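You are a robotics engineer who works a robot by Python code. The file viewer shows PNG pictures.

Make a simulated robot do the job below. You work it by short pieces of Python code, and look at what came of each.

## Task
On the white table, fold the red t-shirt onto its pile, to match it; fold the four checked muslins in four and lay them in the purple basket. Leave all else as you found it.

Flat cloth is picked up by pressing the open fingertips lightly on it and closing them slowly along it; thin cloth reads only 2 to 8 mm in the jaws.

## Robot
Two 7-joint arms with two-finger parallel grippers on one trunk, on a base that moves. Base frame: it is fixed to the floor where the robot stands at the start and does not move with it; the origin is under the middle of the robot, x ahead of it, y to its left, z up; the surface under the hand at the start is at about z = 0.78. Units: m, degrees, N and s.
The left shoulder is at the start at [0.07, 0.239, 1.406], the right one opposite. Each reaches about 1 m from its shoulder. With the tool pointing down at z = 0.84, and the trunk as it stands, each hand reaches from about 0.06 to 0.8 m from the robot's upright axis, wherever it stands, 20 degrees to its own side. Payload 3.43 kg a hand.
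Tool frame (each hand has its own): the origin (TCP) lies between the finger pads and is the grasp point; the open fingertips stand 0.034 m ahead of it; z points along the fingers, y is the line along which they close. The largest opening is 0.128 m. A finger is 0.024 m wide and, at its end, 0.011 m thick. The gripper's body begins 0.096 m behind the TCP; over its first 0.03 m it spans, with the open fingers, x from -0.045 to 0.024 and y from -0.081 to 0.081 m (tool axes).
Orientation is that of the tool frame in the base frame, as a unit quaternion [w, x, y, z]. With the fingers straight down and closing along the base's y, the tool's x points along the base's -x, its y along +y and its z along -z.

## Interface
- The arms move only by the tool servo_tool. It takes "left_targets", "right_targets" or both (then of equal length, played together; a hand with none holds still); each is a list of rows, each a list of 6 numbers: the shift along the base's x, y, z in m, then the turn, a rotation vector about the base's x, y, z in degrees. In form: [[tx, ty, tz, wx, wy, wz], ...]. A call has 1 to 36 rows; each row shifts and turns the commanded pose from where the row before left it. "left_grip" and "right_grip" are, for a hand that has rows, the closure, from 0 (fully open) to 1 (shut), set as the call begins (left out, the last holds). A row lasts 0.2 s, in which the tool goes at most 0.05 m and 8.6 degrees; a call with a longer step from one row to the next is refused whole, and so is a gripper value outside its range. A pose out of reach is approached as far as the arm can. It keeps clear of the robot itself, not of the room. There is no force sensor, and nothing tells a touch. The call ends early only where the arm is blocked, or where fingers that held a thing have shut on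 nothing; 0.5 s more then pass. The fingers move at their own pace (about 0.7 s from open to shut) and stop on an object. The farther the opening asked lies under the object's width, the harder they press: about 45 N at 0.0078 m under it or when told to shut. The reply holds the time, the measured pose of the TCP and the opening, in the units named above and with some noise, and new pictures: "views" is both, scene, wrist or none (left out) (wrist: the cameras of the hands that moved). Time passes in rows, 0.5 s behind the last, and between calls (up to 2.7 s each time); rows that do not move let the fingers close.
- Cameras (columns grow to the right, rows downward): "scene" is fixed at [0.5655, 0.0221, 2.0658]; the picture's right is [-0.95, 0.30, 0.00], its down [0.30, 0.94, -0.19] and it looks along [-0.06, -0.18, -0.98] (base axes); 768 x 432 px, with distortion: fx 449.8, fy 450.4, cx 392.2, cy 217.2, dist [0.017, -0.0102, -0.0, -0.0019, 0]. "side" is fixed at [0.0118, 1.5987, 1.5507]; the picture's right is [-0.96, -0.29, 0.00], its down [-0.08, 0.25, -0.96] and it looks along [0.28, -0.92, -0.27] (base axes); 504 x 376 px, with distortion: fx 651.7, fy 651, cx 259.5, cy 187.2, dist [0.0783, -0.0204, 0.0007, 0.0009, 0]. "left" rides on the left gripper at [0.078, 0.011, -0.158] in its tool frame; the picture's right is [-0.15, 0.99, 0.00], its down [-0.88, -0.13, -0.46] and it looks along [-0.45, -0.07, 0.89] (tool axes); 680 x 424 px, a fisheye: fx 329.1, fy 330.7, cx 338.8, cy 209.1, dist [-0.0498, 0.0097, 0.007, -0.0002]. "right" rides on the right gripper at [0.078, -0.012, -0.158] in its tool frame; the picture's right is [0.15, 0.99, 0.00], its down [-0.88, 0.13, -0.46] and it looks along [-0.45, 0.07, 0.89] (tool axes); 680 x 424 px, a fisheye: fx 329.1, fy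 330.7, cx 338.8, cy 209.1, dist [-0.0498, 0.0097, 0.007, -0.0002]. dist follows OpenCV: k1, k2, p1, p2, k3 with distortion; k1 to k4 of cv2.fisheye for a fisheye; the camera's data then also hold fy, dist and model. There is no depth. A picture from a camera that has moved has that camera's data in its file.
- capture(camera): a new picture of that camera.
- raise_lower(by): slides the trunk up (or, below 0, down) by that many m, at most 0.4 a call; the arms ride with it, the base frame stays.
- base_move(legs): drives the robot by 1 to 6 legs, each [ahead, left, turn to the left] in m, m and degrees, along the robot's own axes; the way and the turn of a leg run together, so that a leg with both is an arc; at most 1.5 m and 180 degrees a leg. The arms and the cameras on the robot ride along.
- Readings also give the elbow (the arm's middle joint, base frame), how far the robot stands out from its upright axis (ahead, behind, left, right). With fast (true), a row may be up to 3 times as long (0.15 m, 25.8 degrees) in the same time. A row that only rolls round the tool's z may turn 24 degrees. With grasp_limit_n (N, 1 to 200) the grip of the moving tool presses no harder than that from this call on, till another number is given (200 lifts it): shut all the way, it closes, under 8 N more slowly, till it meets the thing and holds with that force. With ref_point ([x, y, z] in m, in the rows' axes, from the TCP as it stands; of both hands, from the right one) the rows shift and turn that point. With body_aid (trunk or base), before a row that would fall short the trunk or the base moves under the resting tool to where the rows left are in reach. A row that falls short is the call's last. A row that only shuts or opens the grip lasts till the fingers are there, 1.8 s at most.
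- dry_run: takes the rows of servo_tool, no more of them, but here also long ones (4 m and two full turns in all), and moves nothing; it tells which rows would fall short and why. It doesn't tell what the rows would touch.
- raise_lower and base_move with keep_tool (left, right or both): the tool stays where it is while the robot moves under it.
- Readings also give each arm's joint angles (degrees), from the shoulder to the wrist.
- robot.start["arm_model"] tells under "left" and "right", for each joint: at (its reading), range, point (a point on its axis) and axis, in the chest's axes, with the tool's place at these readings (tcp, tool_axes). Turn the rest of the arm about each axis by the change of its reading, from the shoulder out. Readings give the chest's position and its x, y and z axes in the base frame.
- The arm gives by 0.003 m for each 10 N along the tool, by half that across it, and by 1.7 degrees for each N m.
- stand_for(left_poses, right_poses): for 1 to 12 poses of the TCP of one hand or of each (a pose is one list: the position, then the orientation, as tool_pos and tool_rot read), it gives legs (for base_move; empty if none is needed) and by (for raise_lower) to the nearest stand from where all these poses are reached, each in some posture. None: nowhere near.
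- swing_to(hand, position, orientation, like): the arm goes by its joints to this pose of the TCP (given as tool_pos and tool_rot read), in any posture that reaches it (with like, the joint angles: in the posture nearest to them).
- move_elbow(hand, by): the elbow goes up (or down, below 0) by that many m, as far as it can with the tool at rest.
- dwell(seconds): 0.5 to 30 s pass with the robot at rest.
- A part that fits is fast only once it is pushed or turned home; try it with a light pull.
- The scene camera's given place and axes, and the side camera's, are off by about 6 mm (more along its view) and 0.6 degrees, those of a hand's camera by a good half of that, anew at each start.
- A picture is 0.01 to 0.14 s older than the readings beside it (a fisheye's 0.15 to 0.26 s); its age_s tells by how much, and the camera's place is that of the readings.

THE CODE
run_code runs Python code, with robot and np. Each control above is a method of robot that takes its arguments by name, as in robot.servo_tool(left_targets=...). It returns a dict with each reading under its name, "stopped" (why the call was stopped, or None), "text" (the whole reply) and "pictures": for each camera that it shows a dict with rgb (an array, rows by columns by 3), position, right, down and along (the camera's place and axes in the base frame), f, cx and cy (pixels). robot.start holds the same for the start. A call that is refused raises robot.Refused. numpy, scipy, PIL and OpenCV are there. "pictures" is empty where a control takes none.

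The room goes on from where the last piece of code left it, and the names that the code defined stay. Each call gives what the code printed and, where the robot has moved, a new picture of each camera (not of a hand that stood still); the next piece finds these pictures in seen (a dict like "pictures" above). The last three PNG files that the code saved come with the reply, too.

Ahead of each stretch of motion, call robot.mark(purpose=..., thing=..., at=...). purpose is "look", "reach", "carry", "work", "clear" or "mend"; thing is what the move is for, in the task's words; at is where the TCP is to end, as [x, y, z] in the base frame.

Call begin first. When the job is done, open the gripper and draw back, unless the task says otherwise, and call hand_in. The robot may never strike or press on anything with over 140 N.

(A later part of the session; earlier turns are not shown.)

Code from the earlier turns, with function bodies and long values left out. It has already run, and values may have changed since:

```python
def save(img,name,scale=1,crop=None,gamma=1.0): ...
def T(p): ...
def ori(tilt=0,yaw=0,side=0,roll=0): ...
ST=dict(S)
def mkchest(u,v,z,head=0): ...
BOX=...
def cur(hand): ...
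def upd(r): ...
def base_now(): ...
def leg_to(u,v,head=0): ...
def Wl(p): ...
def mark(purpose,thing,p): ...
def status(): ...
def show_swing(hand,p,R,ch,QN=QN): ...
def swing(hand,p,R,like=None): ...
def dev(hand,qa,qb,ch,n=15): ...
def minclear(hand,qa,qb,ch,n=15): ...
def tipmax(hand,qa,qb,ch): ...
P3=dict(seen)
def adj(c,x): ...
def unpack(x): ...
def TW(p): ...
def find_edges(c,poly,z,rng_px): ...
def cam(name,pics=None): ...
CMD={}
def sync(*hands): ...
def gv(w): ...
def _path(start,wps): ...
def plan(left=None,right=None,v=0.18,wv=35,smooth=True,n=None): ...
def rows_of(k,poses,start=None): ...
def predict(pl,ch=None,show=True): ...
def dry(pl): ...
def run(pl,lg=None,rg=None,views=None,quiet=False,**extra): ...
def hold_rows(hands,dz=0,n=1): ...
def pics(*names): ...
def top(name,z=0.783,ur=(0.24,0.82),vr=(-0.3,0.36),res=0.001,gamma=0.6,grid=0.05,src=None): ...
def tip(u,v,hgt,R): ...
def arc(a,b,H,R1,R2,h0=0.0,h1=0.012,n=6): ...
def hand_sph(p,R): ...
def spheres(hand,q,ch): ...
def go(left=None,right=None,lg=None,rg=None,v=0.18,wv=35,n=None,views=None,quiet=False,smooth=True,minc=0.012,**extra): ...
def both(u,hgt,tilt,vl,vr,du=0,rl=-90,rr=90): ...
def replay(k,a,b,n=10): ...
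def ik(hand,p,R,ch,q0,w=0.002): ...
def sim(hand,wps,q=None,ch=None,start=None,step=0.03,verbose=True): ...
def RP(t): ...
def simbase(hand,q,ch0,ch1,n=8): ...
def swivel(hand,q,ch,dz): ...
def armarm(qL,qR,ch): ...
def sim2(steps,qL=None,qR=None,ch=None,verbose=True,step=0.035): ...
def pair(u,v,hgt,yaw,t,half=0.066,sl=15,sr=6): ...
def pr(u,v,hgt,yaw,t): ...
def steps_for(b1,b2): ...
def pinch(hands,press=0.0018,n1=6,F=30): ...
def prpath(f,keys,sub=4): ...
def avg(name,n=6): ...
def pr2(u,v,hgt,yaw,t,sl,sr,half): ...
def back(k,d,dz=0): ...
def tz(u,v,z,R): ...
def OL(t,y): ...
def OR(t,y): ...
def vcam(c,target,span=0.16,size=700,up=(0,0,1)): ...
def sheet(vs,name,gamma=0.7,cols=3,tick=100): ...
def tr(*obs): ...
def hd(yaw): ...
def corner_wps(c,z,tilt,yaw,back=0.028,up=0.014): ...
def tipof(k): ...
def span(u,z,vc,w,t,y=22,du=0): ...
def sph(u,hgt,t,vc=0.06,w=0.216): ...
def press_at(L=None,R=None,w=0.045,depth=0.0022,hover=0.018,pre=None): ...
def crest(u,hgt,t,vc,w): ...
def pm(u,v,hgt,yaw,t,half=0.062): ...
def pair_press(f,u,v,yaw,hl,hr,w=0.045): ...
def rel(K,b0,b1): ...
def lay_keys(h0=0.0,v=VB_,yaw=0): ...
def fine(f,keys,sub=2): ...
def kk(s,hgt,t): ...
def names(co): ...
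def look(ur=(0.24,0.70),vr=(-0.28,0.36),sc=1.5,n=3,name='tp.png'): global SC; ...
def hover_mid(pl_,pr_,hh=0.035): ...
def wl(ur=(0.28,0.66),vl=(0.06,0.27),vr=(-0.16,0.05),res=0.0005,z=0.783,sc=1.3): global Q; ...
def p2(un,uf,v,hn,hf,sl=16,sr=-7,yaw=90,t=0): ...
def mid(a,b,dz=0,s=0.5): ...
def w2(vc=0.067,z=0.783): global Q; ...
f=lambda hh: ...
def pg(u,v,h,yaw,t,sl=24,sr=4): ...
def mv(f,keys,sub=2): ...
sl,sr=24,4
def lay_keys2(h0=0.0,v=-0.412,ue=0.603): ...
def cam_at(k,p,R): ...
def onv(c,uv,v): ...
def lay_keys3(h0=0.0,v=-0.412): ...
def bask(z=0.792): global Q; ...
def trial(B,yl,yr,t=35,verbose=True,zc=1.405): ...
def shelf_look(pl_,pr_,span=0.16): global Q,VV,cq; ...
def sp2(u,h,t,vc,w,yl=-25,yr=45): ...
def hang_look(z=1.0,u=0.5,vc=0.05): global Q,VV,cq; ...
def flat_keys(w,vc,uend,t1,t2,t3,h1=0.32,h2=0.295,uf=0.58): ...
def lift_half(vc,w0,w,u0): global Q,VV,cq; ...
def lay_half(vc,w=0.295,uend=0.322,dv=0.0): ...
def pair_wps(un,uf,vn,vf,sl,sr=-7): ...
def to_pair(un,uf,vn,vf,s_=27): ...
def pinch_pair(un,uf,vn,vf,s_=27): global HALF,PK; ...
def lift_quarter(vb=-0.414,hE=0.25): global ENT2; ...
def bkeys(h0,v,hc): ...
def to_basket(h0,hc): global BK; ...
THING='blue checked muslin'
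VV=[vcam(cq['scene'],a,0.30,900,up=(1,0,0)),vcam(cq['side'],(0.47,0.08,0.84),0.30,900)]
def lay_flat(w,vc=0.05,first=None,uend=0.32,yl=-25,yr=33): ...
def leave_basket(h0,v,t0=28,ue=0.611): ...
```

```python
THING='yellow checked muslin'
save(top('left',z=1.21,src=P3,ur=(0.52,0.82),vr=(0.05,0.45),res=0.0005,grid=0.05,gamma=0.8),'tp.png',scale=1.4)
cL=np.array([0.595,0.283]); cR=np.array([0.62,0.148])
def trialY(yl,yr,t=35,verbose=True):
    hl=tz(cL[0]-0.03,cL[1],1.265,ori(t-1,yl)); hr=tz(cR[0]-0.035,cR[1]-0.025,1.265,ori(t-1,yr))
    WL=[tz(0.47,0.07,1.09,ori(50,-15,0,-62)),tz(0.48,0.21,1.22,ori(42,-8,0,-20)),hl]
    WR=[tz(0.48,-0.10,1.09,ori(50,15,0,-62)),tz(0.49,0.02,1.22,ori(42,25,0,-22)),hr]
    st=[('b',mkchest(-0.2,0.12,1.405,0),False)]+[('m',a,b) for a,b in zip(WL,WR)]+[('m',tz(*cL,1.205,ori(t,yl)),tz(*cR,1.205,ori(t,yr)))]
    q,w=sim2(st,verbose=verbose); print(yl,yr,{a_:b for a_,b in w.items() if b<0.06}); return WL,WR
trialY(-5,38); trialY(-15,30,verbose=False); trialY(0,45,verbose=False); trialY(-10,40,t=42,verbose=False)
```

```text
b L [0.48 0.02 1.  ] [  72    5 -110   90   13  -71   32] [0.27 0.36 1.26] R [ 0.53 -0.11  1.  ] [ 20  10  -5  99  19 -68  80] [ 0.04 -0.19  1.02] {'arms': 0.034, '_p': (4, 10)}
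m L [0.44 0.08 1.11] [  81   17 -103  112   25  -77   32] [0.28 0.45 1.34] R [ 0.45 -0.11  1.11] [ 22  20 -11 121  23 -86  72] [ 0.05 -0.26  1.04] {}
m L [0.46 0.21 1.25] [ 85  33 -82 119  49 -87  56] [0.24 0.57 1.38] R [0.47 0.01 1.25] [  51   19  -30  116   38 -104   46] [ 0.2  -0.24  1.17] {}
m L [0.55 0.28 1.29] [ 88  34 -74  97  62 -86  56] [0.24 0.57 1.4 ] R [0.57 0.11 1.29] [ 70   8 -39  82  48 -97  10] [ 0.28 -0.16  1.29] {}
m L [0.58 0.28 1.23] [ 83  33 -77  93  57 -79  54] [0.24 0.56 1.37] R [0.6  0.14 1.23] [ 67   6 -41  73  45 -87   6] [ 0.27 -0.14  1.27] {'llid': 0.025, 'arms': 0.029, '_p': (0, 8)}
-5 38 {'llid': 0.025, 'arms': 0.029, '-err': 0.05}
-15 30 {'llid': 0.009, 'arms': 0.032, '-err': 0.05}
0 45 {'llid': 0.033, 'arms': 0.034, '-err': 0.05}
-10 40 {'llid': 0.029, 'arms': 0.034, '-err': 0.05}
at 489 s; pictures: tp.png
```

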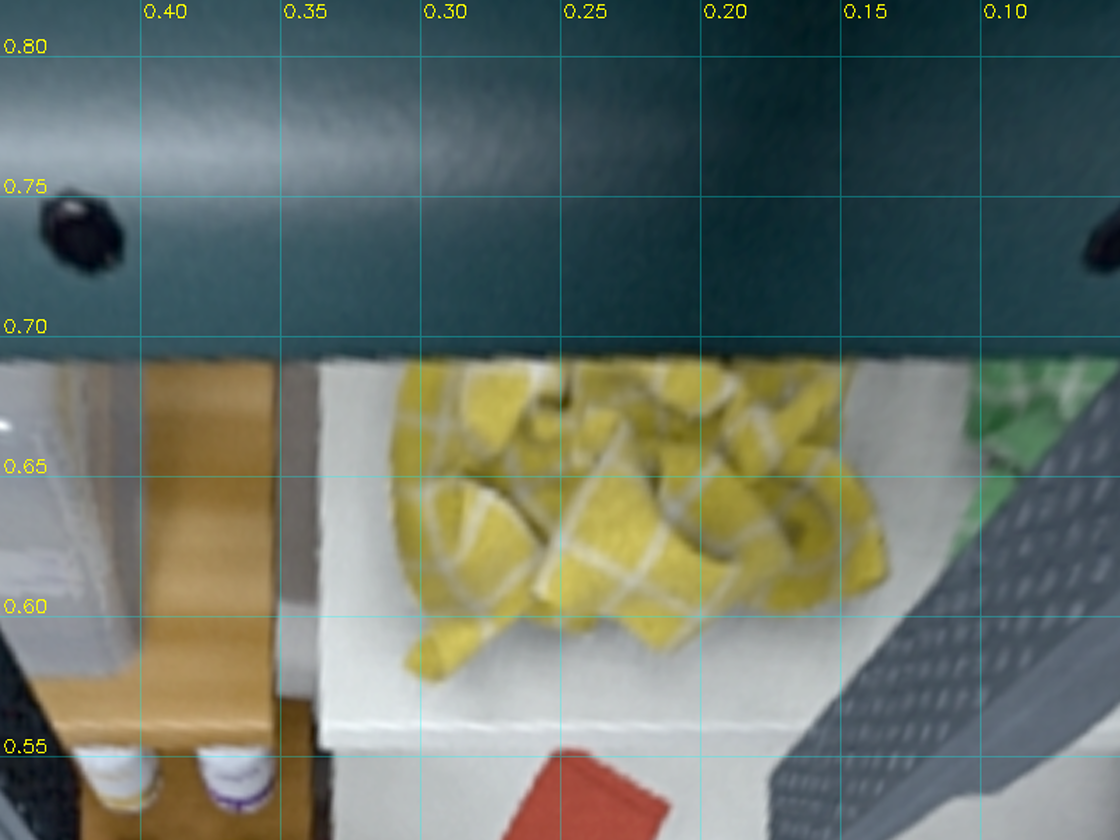

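```python
import inspect
status()
print(cL,cR,THING)
```

```text
t 489.1 base [ -0.077   0.002 -19.9  ] chest z 1.406
left [ 0.5356 -0.3305  0.9924] z [ 0.7  -0.41 -0.59] y [0.64 0.   0.77] w 0.0144 q [  72.    5. -110.   90.   13.  -71.   32.] elb [0.45 0.07 1.26] {'shelf': 0.054}
right [ 0.5341 -0.47    0.9946] z [ 0.76 -0.07 -0.64] y [ 0.64 -0.    0.77] w 0.0152 q [ 20.  10.  -5.  99.  19. -68.  80.] elb [ 0.05 -0.37  1.02] {'shelf': 0.074, 'wall': 0.045}
[0.595 0.283] [0.62  0.148] yellow checked muslin
at 489 s; pictures: none, as the robot has not moved
```

```python
WL,WR=trialY(0,45,35)
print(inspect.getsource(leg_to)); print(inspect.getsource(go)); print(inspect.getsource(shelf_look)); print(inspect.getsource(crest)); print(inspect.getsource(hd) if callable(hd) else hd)
```

```text
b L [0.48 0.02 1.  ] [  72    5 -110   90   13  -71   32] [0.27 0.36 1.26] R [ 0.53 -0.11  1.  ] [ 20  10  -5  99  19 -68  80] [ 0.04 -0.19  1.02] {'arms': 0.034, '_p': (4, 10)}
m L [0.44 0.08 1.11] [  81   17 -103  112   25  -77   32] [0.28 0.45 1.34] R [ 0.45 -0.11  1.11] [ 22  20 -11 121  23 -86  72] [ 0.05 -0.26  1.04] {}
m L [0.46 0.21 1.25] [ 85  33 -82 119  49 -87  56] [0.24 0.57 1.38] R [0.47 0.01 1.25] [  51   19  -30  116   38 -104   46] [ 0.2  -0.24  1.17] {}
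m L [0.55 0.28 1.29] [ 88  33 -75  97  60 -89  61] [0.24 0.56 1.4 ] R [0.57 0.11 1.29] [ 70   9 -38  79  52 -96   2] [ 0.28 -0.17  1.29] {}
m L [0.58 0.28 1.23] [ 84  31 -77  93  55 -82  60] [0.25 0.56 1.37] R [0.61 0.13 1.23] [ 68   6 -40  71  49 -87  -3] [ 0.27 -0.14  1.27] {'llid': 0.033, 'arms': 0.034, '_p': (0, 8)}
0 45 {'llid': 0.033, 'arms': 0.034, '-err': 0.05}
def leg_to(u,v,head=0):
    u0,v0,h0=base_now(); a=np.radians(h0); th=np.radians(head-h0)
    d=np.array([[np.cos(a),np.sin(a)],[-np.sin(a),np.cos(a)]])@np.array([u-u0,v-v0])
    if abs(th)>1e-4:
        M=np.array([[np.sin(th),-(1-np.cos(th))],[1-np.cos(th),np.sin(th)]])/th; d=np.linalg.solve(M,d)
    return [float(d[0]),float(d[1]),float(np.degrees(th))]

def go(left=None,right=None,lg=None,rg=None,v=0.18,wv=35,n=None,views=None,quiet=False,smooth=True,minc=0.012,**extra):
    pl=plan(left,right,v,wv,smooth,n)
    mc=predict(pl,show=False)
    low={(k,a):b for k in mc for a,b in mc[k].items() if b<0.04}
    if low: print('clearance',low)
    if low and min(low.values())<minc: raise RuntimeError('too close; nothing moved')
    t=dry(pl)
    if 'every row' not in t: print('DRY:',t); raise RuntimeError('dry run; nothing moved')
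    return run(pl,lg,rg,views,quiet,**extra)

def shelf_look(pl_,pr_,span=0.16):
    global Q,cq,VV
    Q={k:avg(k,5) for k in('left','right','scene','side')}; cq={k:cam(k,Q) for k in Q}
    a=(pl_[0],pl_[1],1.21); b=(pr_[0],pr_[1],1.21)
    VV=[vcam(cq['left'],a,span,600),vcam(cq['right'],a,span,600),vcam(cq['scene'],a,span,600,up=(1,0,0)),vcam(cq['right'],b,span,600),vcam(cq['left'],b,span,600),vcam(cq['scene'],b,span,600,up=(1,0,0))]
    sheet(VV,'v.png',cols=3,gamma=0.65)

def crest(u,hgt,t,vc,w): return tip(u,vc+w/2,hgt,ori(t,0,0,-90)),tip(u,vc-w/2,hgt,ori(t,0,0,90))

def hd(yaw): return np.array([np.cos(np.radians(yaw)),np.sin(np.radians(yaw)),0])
at 489 s; pictures: none, as the robot has not moved
```

```python
mark('reach',THING,tz(*cL,1.205,ori(35,0))[0])
r=upd(robot.base_move(legs=[leg_to(-0.2,0.12,0)])); sync(); print(r.get('stopped'),np.round(base_now(),3))
q,w=sim2([('m',a,b) for a,b in zip(WL,WR)],verbose=False); print({a:b for a,b in w.items() if b<0.06}); assert min(w.values())>0.02
go(left=WL,right=WR,lg=0.036,rg=0.036,v=0.2,wv=42)
status()
shelf_look(cL,cR)
```

```text
None [-0.195  0.121  0.1  ]
{'llid': 0.056, 'arms': 0.053, '-err': 0.05}
left [0.5472 0.2836 1.2929] err mm [ 1.2  0.6 -0.3] deg 0.2 w 0.0355 q [ 87.  33. -73.  99.  60. -90.  62.] elb [0.25 0.57 1.4 ]
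right [0.5722 0.1099 1.2919] err mm [ 0.7  0.4 -1.3] deg 0.2 w 0.0363 q [ 70.  10. -39.  82.  54. -96.   4.] elb [ 0.28 -0.17  1.29]
t 496.0 base [-0.195  0.121  0.1  ] chest z 1.408
left [0.5472 0.2836 1.2929] z [ 0.56 -0.   -0.83] y [ 0.  1. -0.] w 0.0355 q [ 87.  33. -73.  99.  60. -90.  62.] elb [0.25 0.57 1.4 ] {'lid': 0.057}
right [0.5722 0.1099 1.2919] z [ 0.39  0.4  -0.83] y [-0.71  0.71  0.  ] w 0.0363 q [ 70.  10. -39.  82.  54. -96.   4.] elb [ 0.28 -0.17  1.29] {}
at 496 s; pictures: scene, right, left, side, v.png
```

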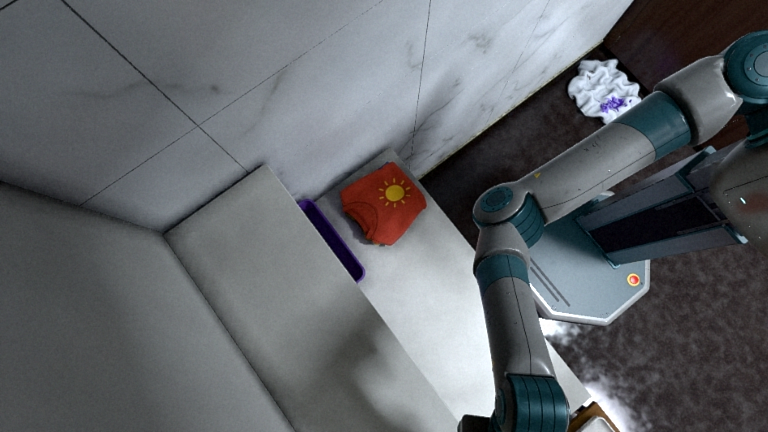

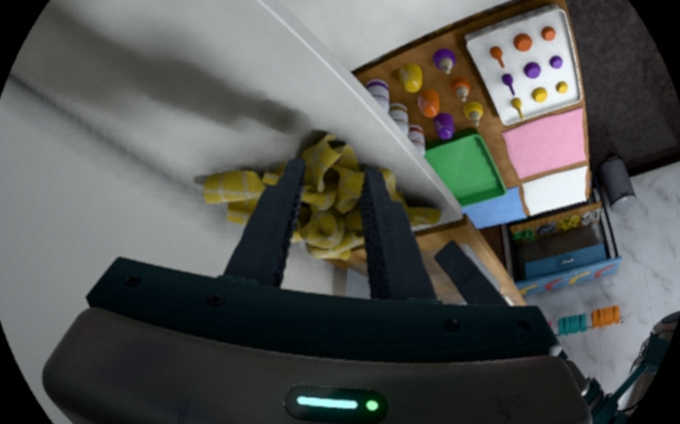

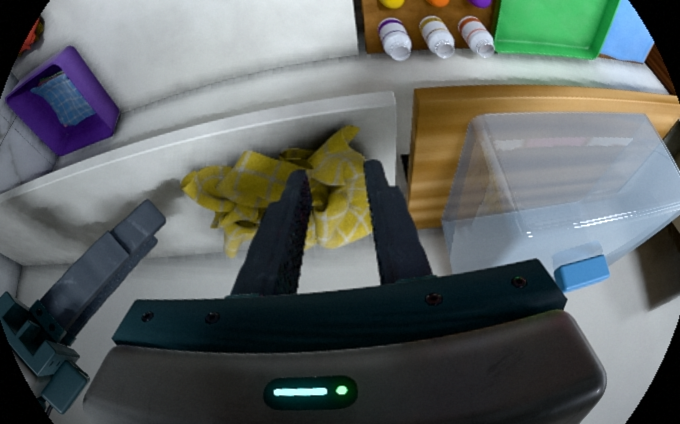

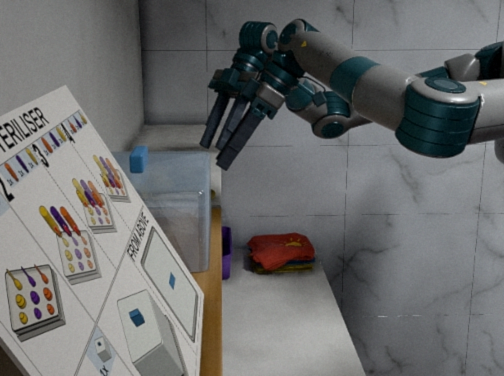

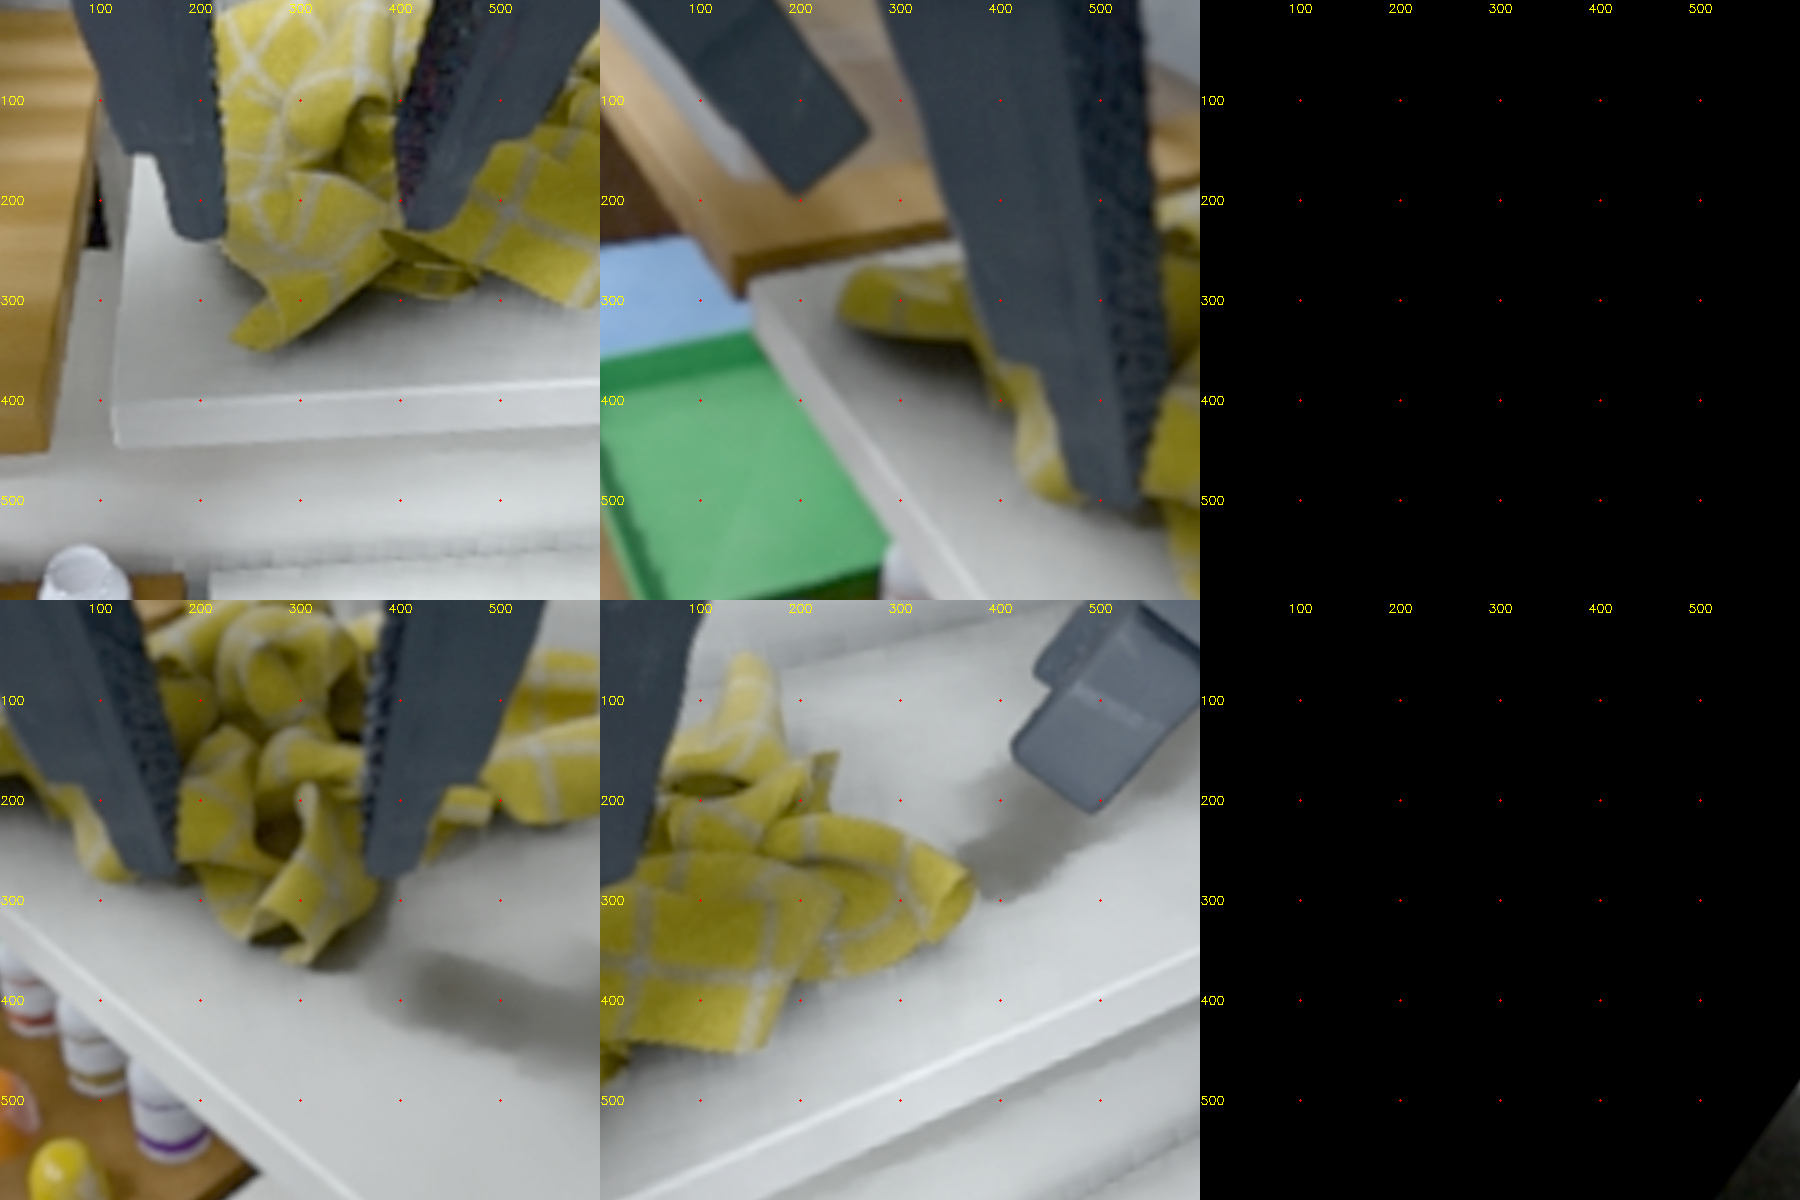

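```python
print('Ltip',tr((VV[0],(245,345)),(VV[1],(240,315))))
print('Rtip',tr((VV[3],(295,362)),(VV[4],(325,343))))
print('Rtip top',tr((VV[3],(260,312)),(VV[4],(362,275))))
Q={k:avg(k,10) for k in('left','right')}; cq={k:cam(k,Q) for k in Q}
VV=[vcam(cq['left'],(0.66,0.21,1.21),0.30,900),vcam(cq['right'],(0.66,0.21,1.21),0.30,900)]
sheet(VV,'v.png',cols=2,gamma=0.65)
V2=[vcam(cq['left'],(0.592,0.288,1.212),0.09,600),vcam(cq['right'],(0.592,0.288,1.212),0.09,600),vcam(cq['right'],(0.618,0.142,1.212),0.09,600),vcam(cq['left'],(0.618,0.142,1.212),0.09,600)]
sheet(V2,'v2.png',cols=2,gamma=0.65)
```

```text
Ltip (array([0.5845, 0.2978, 1.2019]), [0.0018, 0.0018])
Rtip (array([0.614 , 0.1431, 1.1963]), [0.0013, 0.0013])
Rtip top (array([0.6005, 0.1409, 1.2234]), [0.002, 0.002])
at 496 s; pictures: v.png, v2.png
```

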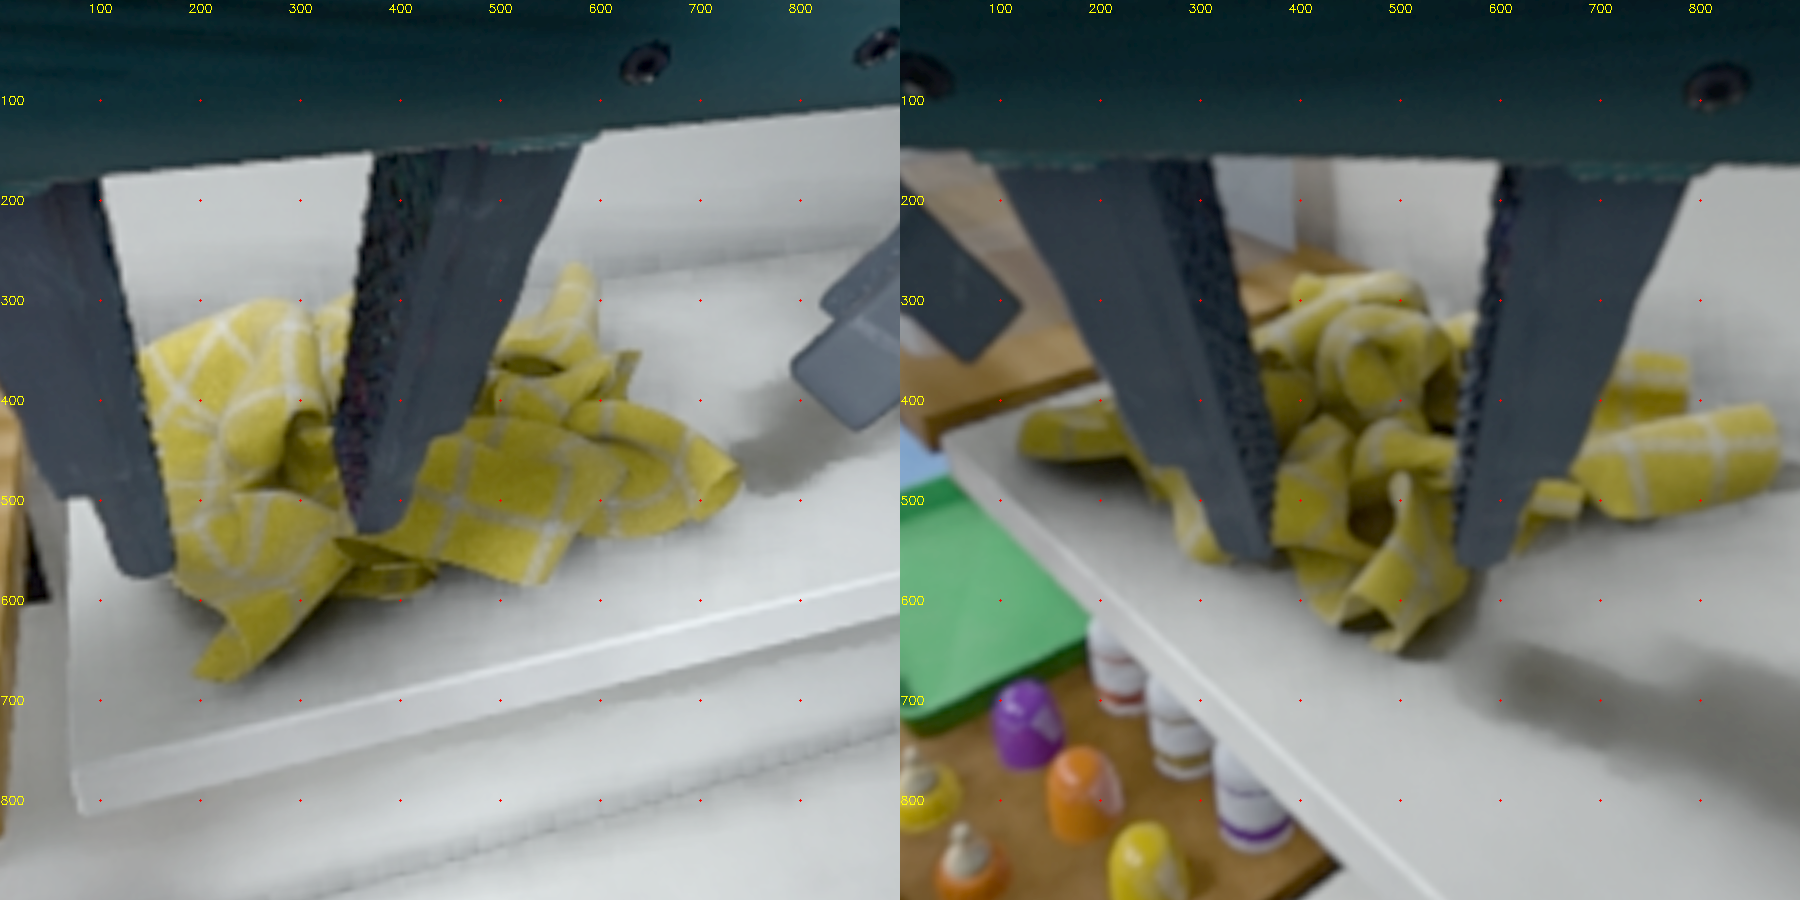

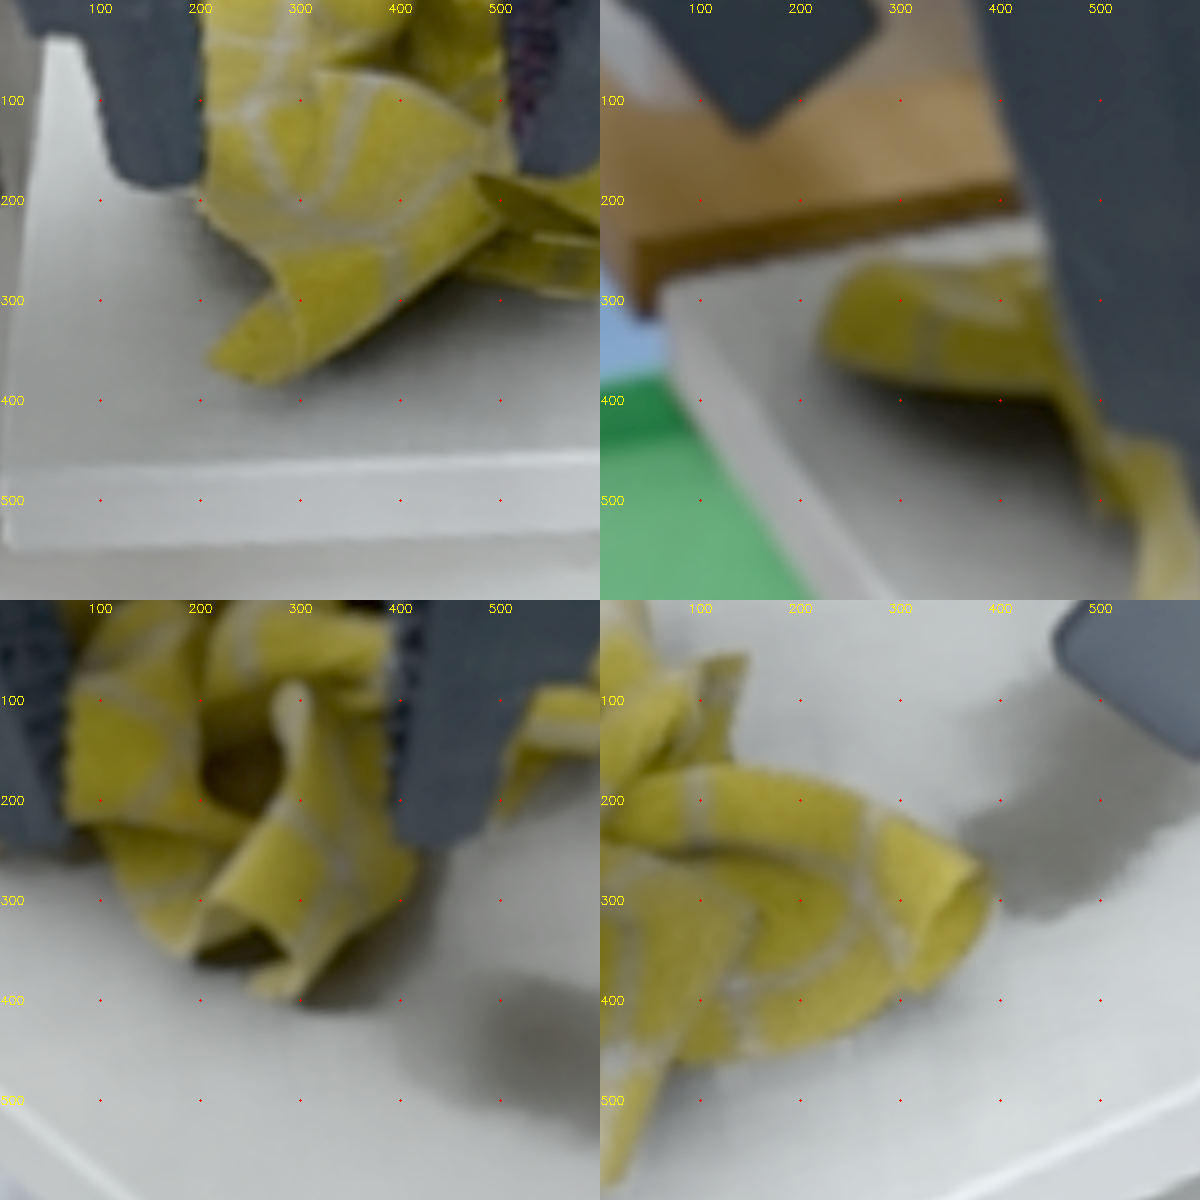

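```python
for nm,a,b in [('arch',(215,305),(345,295)),('arch2',(240,300),(380,272)),('leftbot',(190,355),(315,390)),('rightbot',(295,395),(385,320)),('line crest',(285,210),(270,205)),('crest',(292,85),(110,165)),('hemline',(130,300),(140,455))]:
    print(nm,tr((V2[2],a),(V2[3],b)))
for nm,a,b in [('hem line',(398,298),(332,385)),('line top',(388,245),(330,305)),('tip',(212,358),(222,335)),('tip2',(270,382),(225,350)),('top',(275,275),(275,262))]:
    print(nm,tr((V2[0],a),(V2[1],b)))
save(np.hstack([top('left',z=1.208,src=Q,ur=(0.55,0.70),vr=(0.10,0.34),res=0.00025,grid=0.02),top('right',z=1.208,src=Q,ur=(0.55,0.70),vr=(0.10,0.34),res=0.00025,grid=0.02)]),'w.png')
```

```text
arch (array([0.6031, 0.1438, 1.22  ]), [0.0012, 0.0012])
arch2 (array([0.6027, 0.1385, 1.2231]), [0.0003, 0.0003])
leftbot (array([0.6026, 0.1496, 1.2066]), [0.0007, 0.0007])
rightbot (array([0.6081, 0.132 , 1.208 ]), [0.002, 0.002])
line crest (array([0.6192, 0.1457, 1.2277]), [0.0013, 0.0013])
crest (array([0.637 , 0.1626, 1.2327]), [0.0003, 0.0003])
hemline (array([0.6114, 0.1738, 1.1992]), [0.0013, 0.0013])
hem line (array([0.5922, 0.2726, 1.208 ]), [0.0027, 0.0027])
line top (array([0.5923, 0.2746, 1.2195]), [0.0019, 0.0019])
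tip (array([0.5858, 0.301 , 1.2031]), [0.0025, 0.0025])
tip2 (array([0.5821, 0.2928, 1.2037]), [0.0007, 0.0007])
top (array([0.5899, 0.2917, 1.2178]), [0.0008, 0.0008])
at 496 s; pictures: w.png
```

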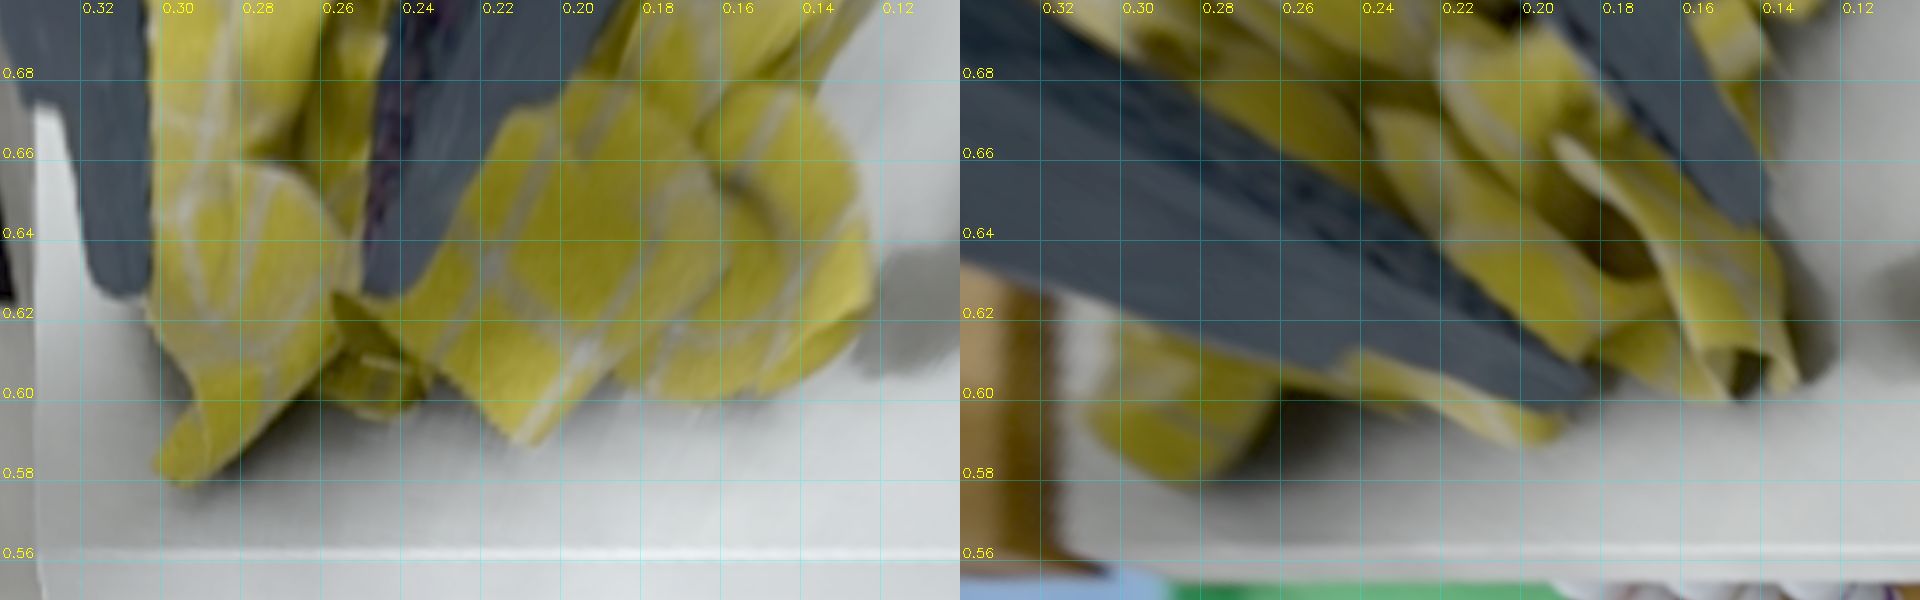

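```python
V3=[vcam(cq['left'],(0.62,0.42,1.24),0.35,800),vcam(cq['right'],(0.62,0.42,1.24),0.35,800)]
Qs={'side':avg('side',5)}; cs=cam('side',Qs)
V3.append(vcam(cs,(0.62,0.42,1.24),0.35,800))
sheet(V3,'v.png',cols=3,gamma=0.7)
```

```text
at 496 s; pictures: none, as the robot has not moved
```

View v.png

```text
The path v.png is not an absolute path, it should start with `/`. Maybe you meant /v.png?
```

```python
import os; print(os.getcwd())
sheet(V3[:2],'v3.png',cols=2,gamma=0.7)
```

```text
/workdir/runs/start0
at 496 s; pictures: v3.png
```

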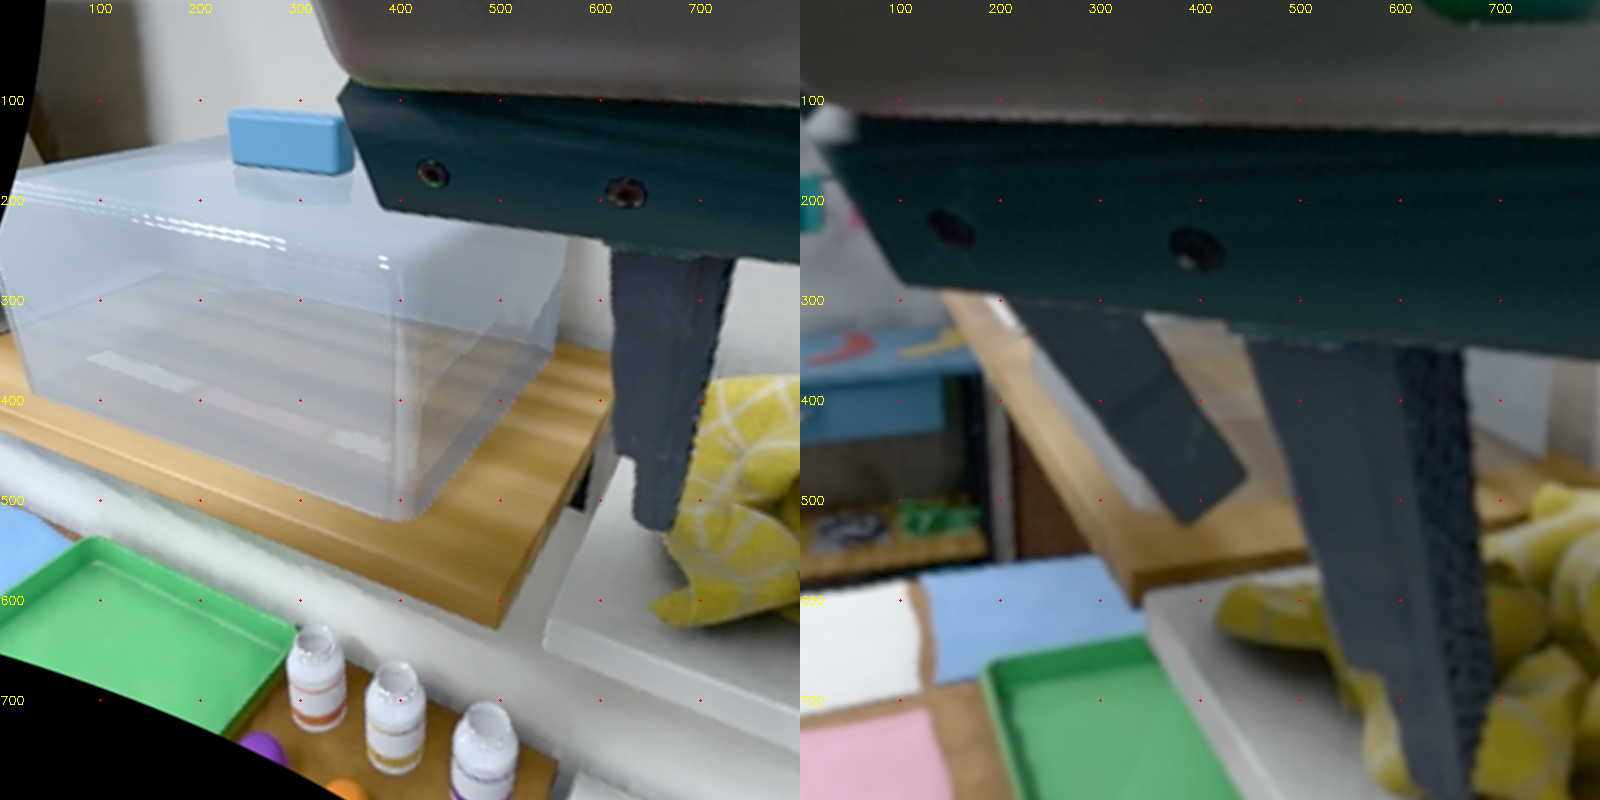

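```python
print('wood corner top',tr((V3[0],(500,595)),(V3[1],(332,575))))
print('wood corner bot',tr((V3[0],(497,628)),(V3[1],(335,605))))
print('lid corner bot',tr((V3[0],(400,520)),(V3[1],(350,512))))
print('white corner',tr((V3[0],(545,625)),(V3[1],(345,595))))
for yl,t,yr in [(0,35,45),(-15,35,35),(-20,35,35),(-25,35,35),(-20,42,35),(-30,42,35)]:
    a=corner_wps((0.598,0.286),1.2052,t,yl,back=0.02,up=0.02); b=corner_wps((0.618,0.147),1.206,t,yr,back=0.02,up=0.02)
    q,w=sim2([('m',x,y) for x,y in zip(a,b)],verbose=False); print(yl,t,yr,{a:b for a,b in w.items() if b<0.06},q['left'].round(),q['right'].round())
```

```text
wood corner top (array([0.5702, 0.3512, 1.198 ]), [0.0023, 0.0023])
wood corner bot (array([0.5698, 0.3509, 1.1839]), [0.0004, 0.0004])
lid corner bot (array([0.5926, 0.4052, 1.1976]), [0.0009, 0.0009])
white corner (array([0.5684, 0.333 , 1.1968]), [0.0001, 0.0001])
0 35 45 {'llid': 0.028, 'arms': 0.038, '-err': 0.05} [ 83.  32. -75.  94.  54. -83.  60.] [ 68.   7. -41.  73.  50. -87.  -1.]
-15 35 35 {'llid': 0.005, 'arms': 0.042, '-err': 0.05} [ 81.  35. -74.  93.  60. -75.  42.] [ 67.   6. -43.  77.  43. -88.  11.]
-20 35 35 {'llid': -0.003, 'arms': 0.05, '-err': 0.05} [ 81.  36. -73.  93.  63. -73.  35.] [ 67.   6. -43.  77.  43. -88.  11.]
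-25 35 35 {'llid': -0.01, 'arms': 0.057, '-err': 0.05} [ 81.  37. -72.  92.  66. -71.  28.] [ 67.   6. -43.  77.  43. -88.  11.]
-20 42 35 {'llid': 0.008, '-err': 0.05} [ 79.  39. -73.  98.  57. -67.  40.] [ 63.   8. -41.  83.  40. -84.  12.]
-30 42 35 {'llid': -0.009, '-err': 0.05} [ 78.  41. -71.  95.  65. -62.  25.] [ 63.   8. -41.  83.  41. -84.  12.]
at 496 s; pictures: none, as the robot has not moved
```

```python
c=V3[0]; d=np.array(c['along'])+(395-c['cx'])/c['f']*np.array(c['right'])+(258-c['cy'])/c['f']*np.array(c['down'])
p0=T(c['position']); dT=T(np.array(c['position'])+d)-p0
s=np.linalg.lstsq(dT[:2,None],np.array([0.5926,0.4052])-p0[:2],rcond=None)[0][0]; print('lid top corner',(p0+s*dT).round(3))
BOX['lid']=((0.588,0.399,1.2),(0.8,1.2,1.36))
for yl,t,yr in [(-10,35,35),(-15,35,35),(-20,35,35),(-15,40,35),(-20,40,35),(-25,42,35)]:
    a=corner_wps((0.598,0.286),1.2052,t,yl,back=0.02,up=0.02); b=corner_wps((0.618,0.147),1.206,35,yr,back=0.02,up=0.02)
    q,w=sim2([('m',x,y) for x,y in zip(a,b)],verbose=False); print(yl,t,yr,{a:b for a,b in w.items() if b<0.06},q['left'].round(),q['right'].round())
```

```text
lid top corner [0.592 0.407 1.313]
-10 35 35 {'llid': 0.039, 'arms': 0.035, '-err': 0.05} [ 82.  34. -74.  94.  58. -78.  48.] [ 67.   6. -43.  77.  43. -88.  11.]
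-15 35 35 {'llid': 0.031, 'arms': 0.042, '-err': 0.05} [ 81.  35. -74.  93.  60. -75.  42.] [ 67.   6. -43.  77.  43. -88.  11.]
-20 35 35 {'llid': 0.024, 'arms': 0.05, '-err': 0.05} [ 81.  36. -73.  93.  63. -73.  35.] [ 67.   6. -43.  77.  43. -88.  11.]
-15 40 35 {'llid': 0.038, 'arms': 0.047, '-err': 0.05} [ 80.  38. -74.  98.  55. -71.  45.] [ 67.   6. -43.  77.  43. -88.  11.]
-20 40 35 {'llid': 0.029, 'arms': 0.056, '-err': 0.05} [ 79.  39. -73.  97.  59. -69.  39.] [ 67.   6. -43.  77.  43. -88.  11.]
-25 42 35 {'llid': 0.023, '-err': 0.05} [ 78.  40. -72.  97.  61. -64.  32.] [ 67.   6. -43.  77.  43. -88.  11.]
at 496 s; pictures: none, as the robot has not moved
```

```python
cL=(0.594,0.293); cR=(0.617,0.143)
a=corner_wps(cL,1.2056,38,-18,back=0.02,up=0.02); b=corner_wps(cR,1.2065,35,37,back=0.02,up=0.02)
q,w=sim2([('m',x,y) for x,y in zip(a,b)],verbose=False); print({a_:b_ for a_,b_ in w.items() if b_<0.06}); assert min(w.values())>0.018
go(left=a,right=b,v=[0.1,0.06,0.04])
Q={k:avg(k,4) for k in('left','right')}; cq={k:cam(k,Q) for k in Q}
V2=[vcam(cq['left'],(0.594,0.29,1.21),0.11,600),vcam(cq['right'],(0.594,0.29,1.21),0.11,600),vcam(cq['right'],(0.617,0.143,1.212),0.11,600),vcam(cq['left'],(0.617,0.143,1.212),0.11,600)]
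sheet(V2,'v2.png',cols=2,gamma=0.65)
```

```text
{'llid': 0.029, '-err': 0.05}
clearance {('left', 'lid'): 0.029}
left [0.5742 0.3004 1.234 ] err mm [0.1 0.9 1.6] deg 0.4 w 0.0355 q [ 80.  38. -72.  97.  59. -72.  40.] elb [0.22 0.6  1.36]
right [0.6014 0.1323 1.2348] err mm [-0.   1.   0.4] deg 0.2 w 0.0361 q [ 67.   7. -42.  78.  45. -89.   9.] elb [ 0.27 -0.15  1.26]
at 498 s; pictures: scene, right, left, side, v2.png
```

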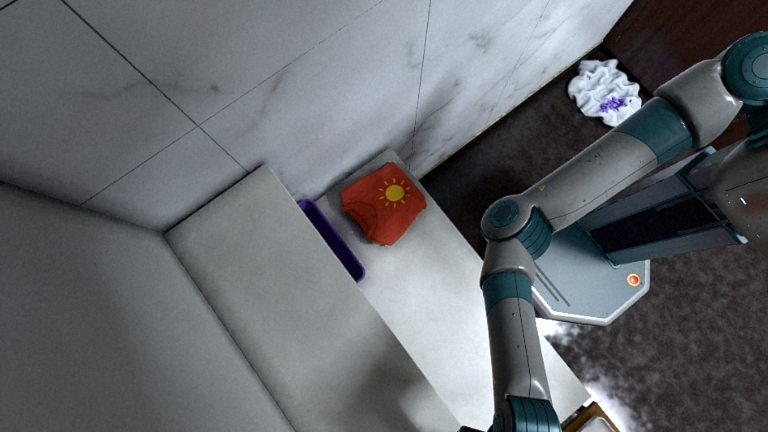

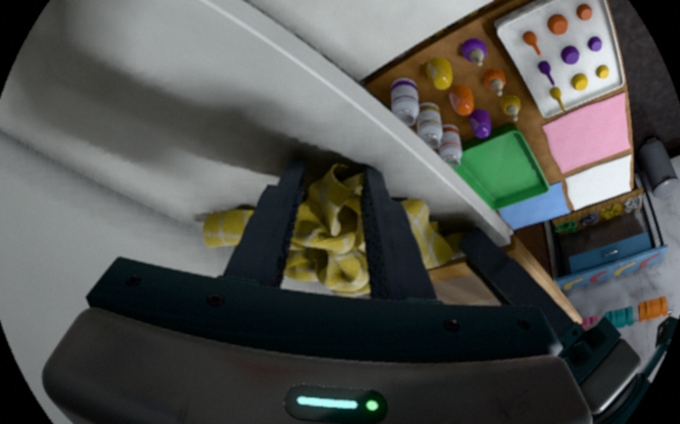

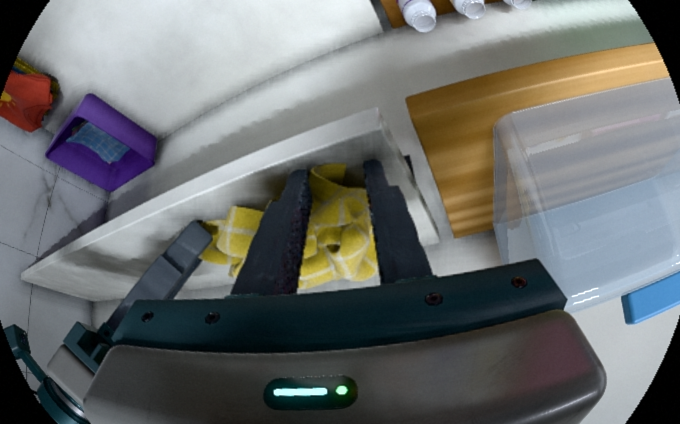

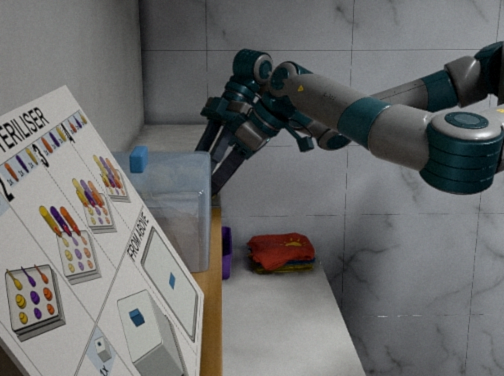

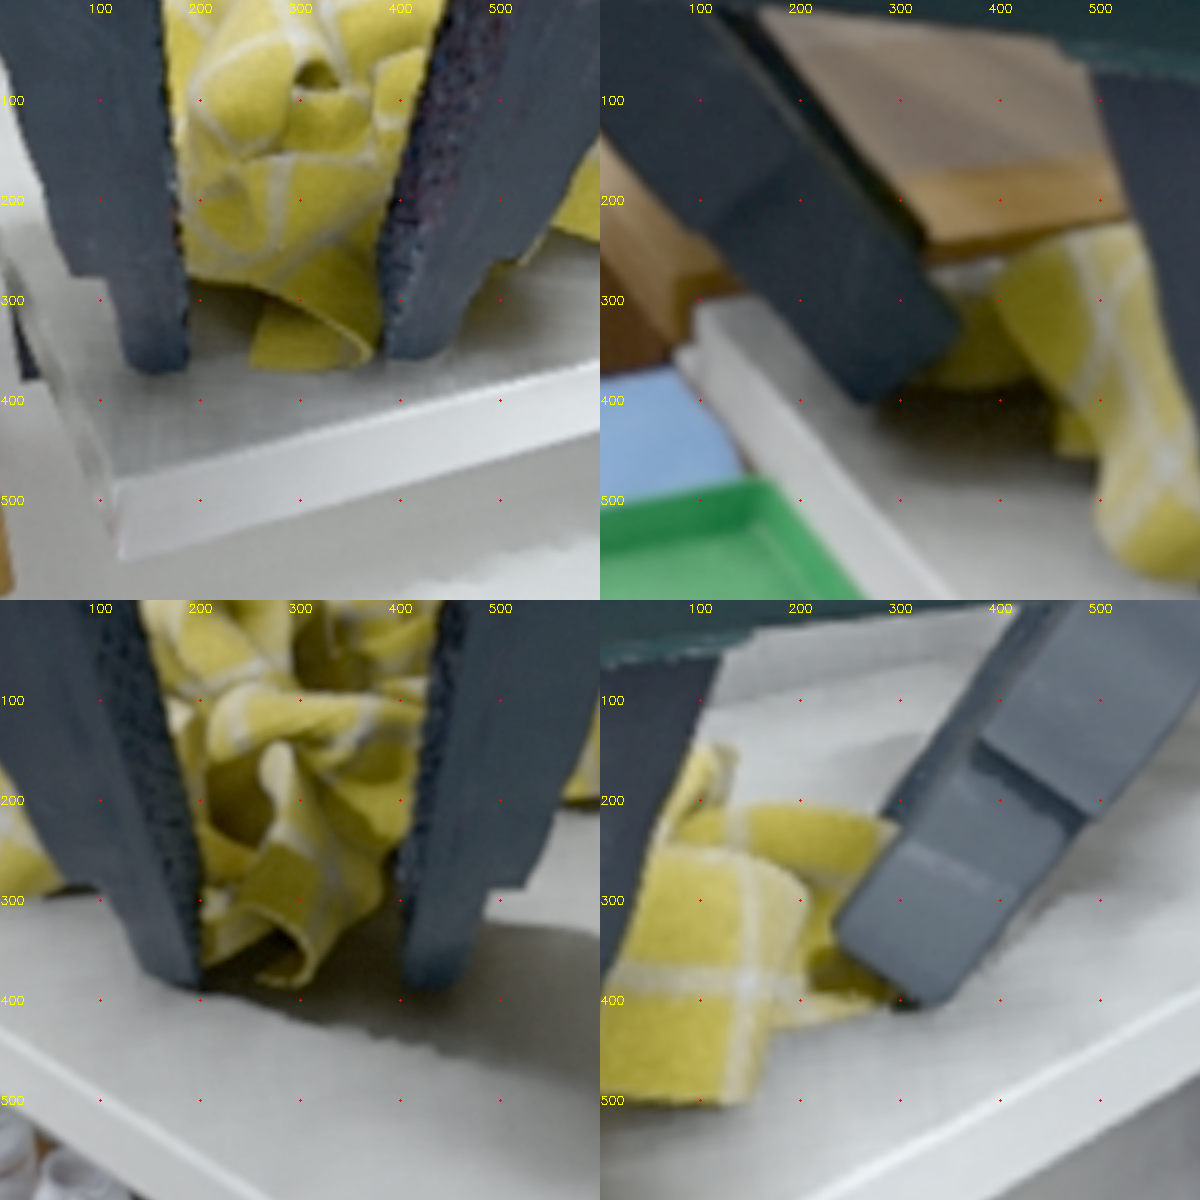

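```python
pinch(['left','right'],F=200)
Q={k:avg(k,4) for k in('left','right')}; cq={k:cam(k,Q) for k in Q}
V2=[vcam(cq['left'],(0.594,0.29,1.21),0.11,500),vcam(cq['right'],(0.594,0.29,1.21),0.11,500),vcam(cq['right'],(0.617,0.143,1.212),0.11,500),vcam(cq['left'],(0.617,0.143,1.212),0.11,500)]
sheet(V2,'v2.png',cols=4,gamma=0.65)
```

```text
mid [0.0019, 0.0023]
left [0.574  0.3007 1.234 ] err mm [-0.1  1.2  0.6] deg 0.1 w 0.0019 q [ 80.  38. -72.  97.  59. -72.  40.] elb [0.22 0.6  1.36]
right [0.6018 0.1321 1.2348] err mm [ 0.4  0.9 -0.6] deg 0.4 w 0.0021 q [ 67.   7. -42.  77.  45. -89.   9.] elb [ 0.27 -0.15  1.26]
at 502 s; pictures: scene, right, left, side, v2.png
```

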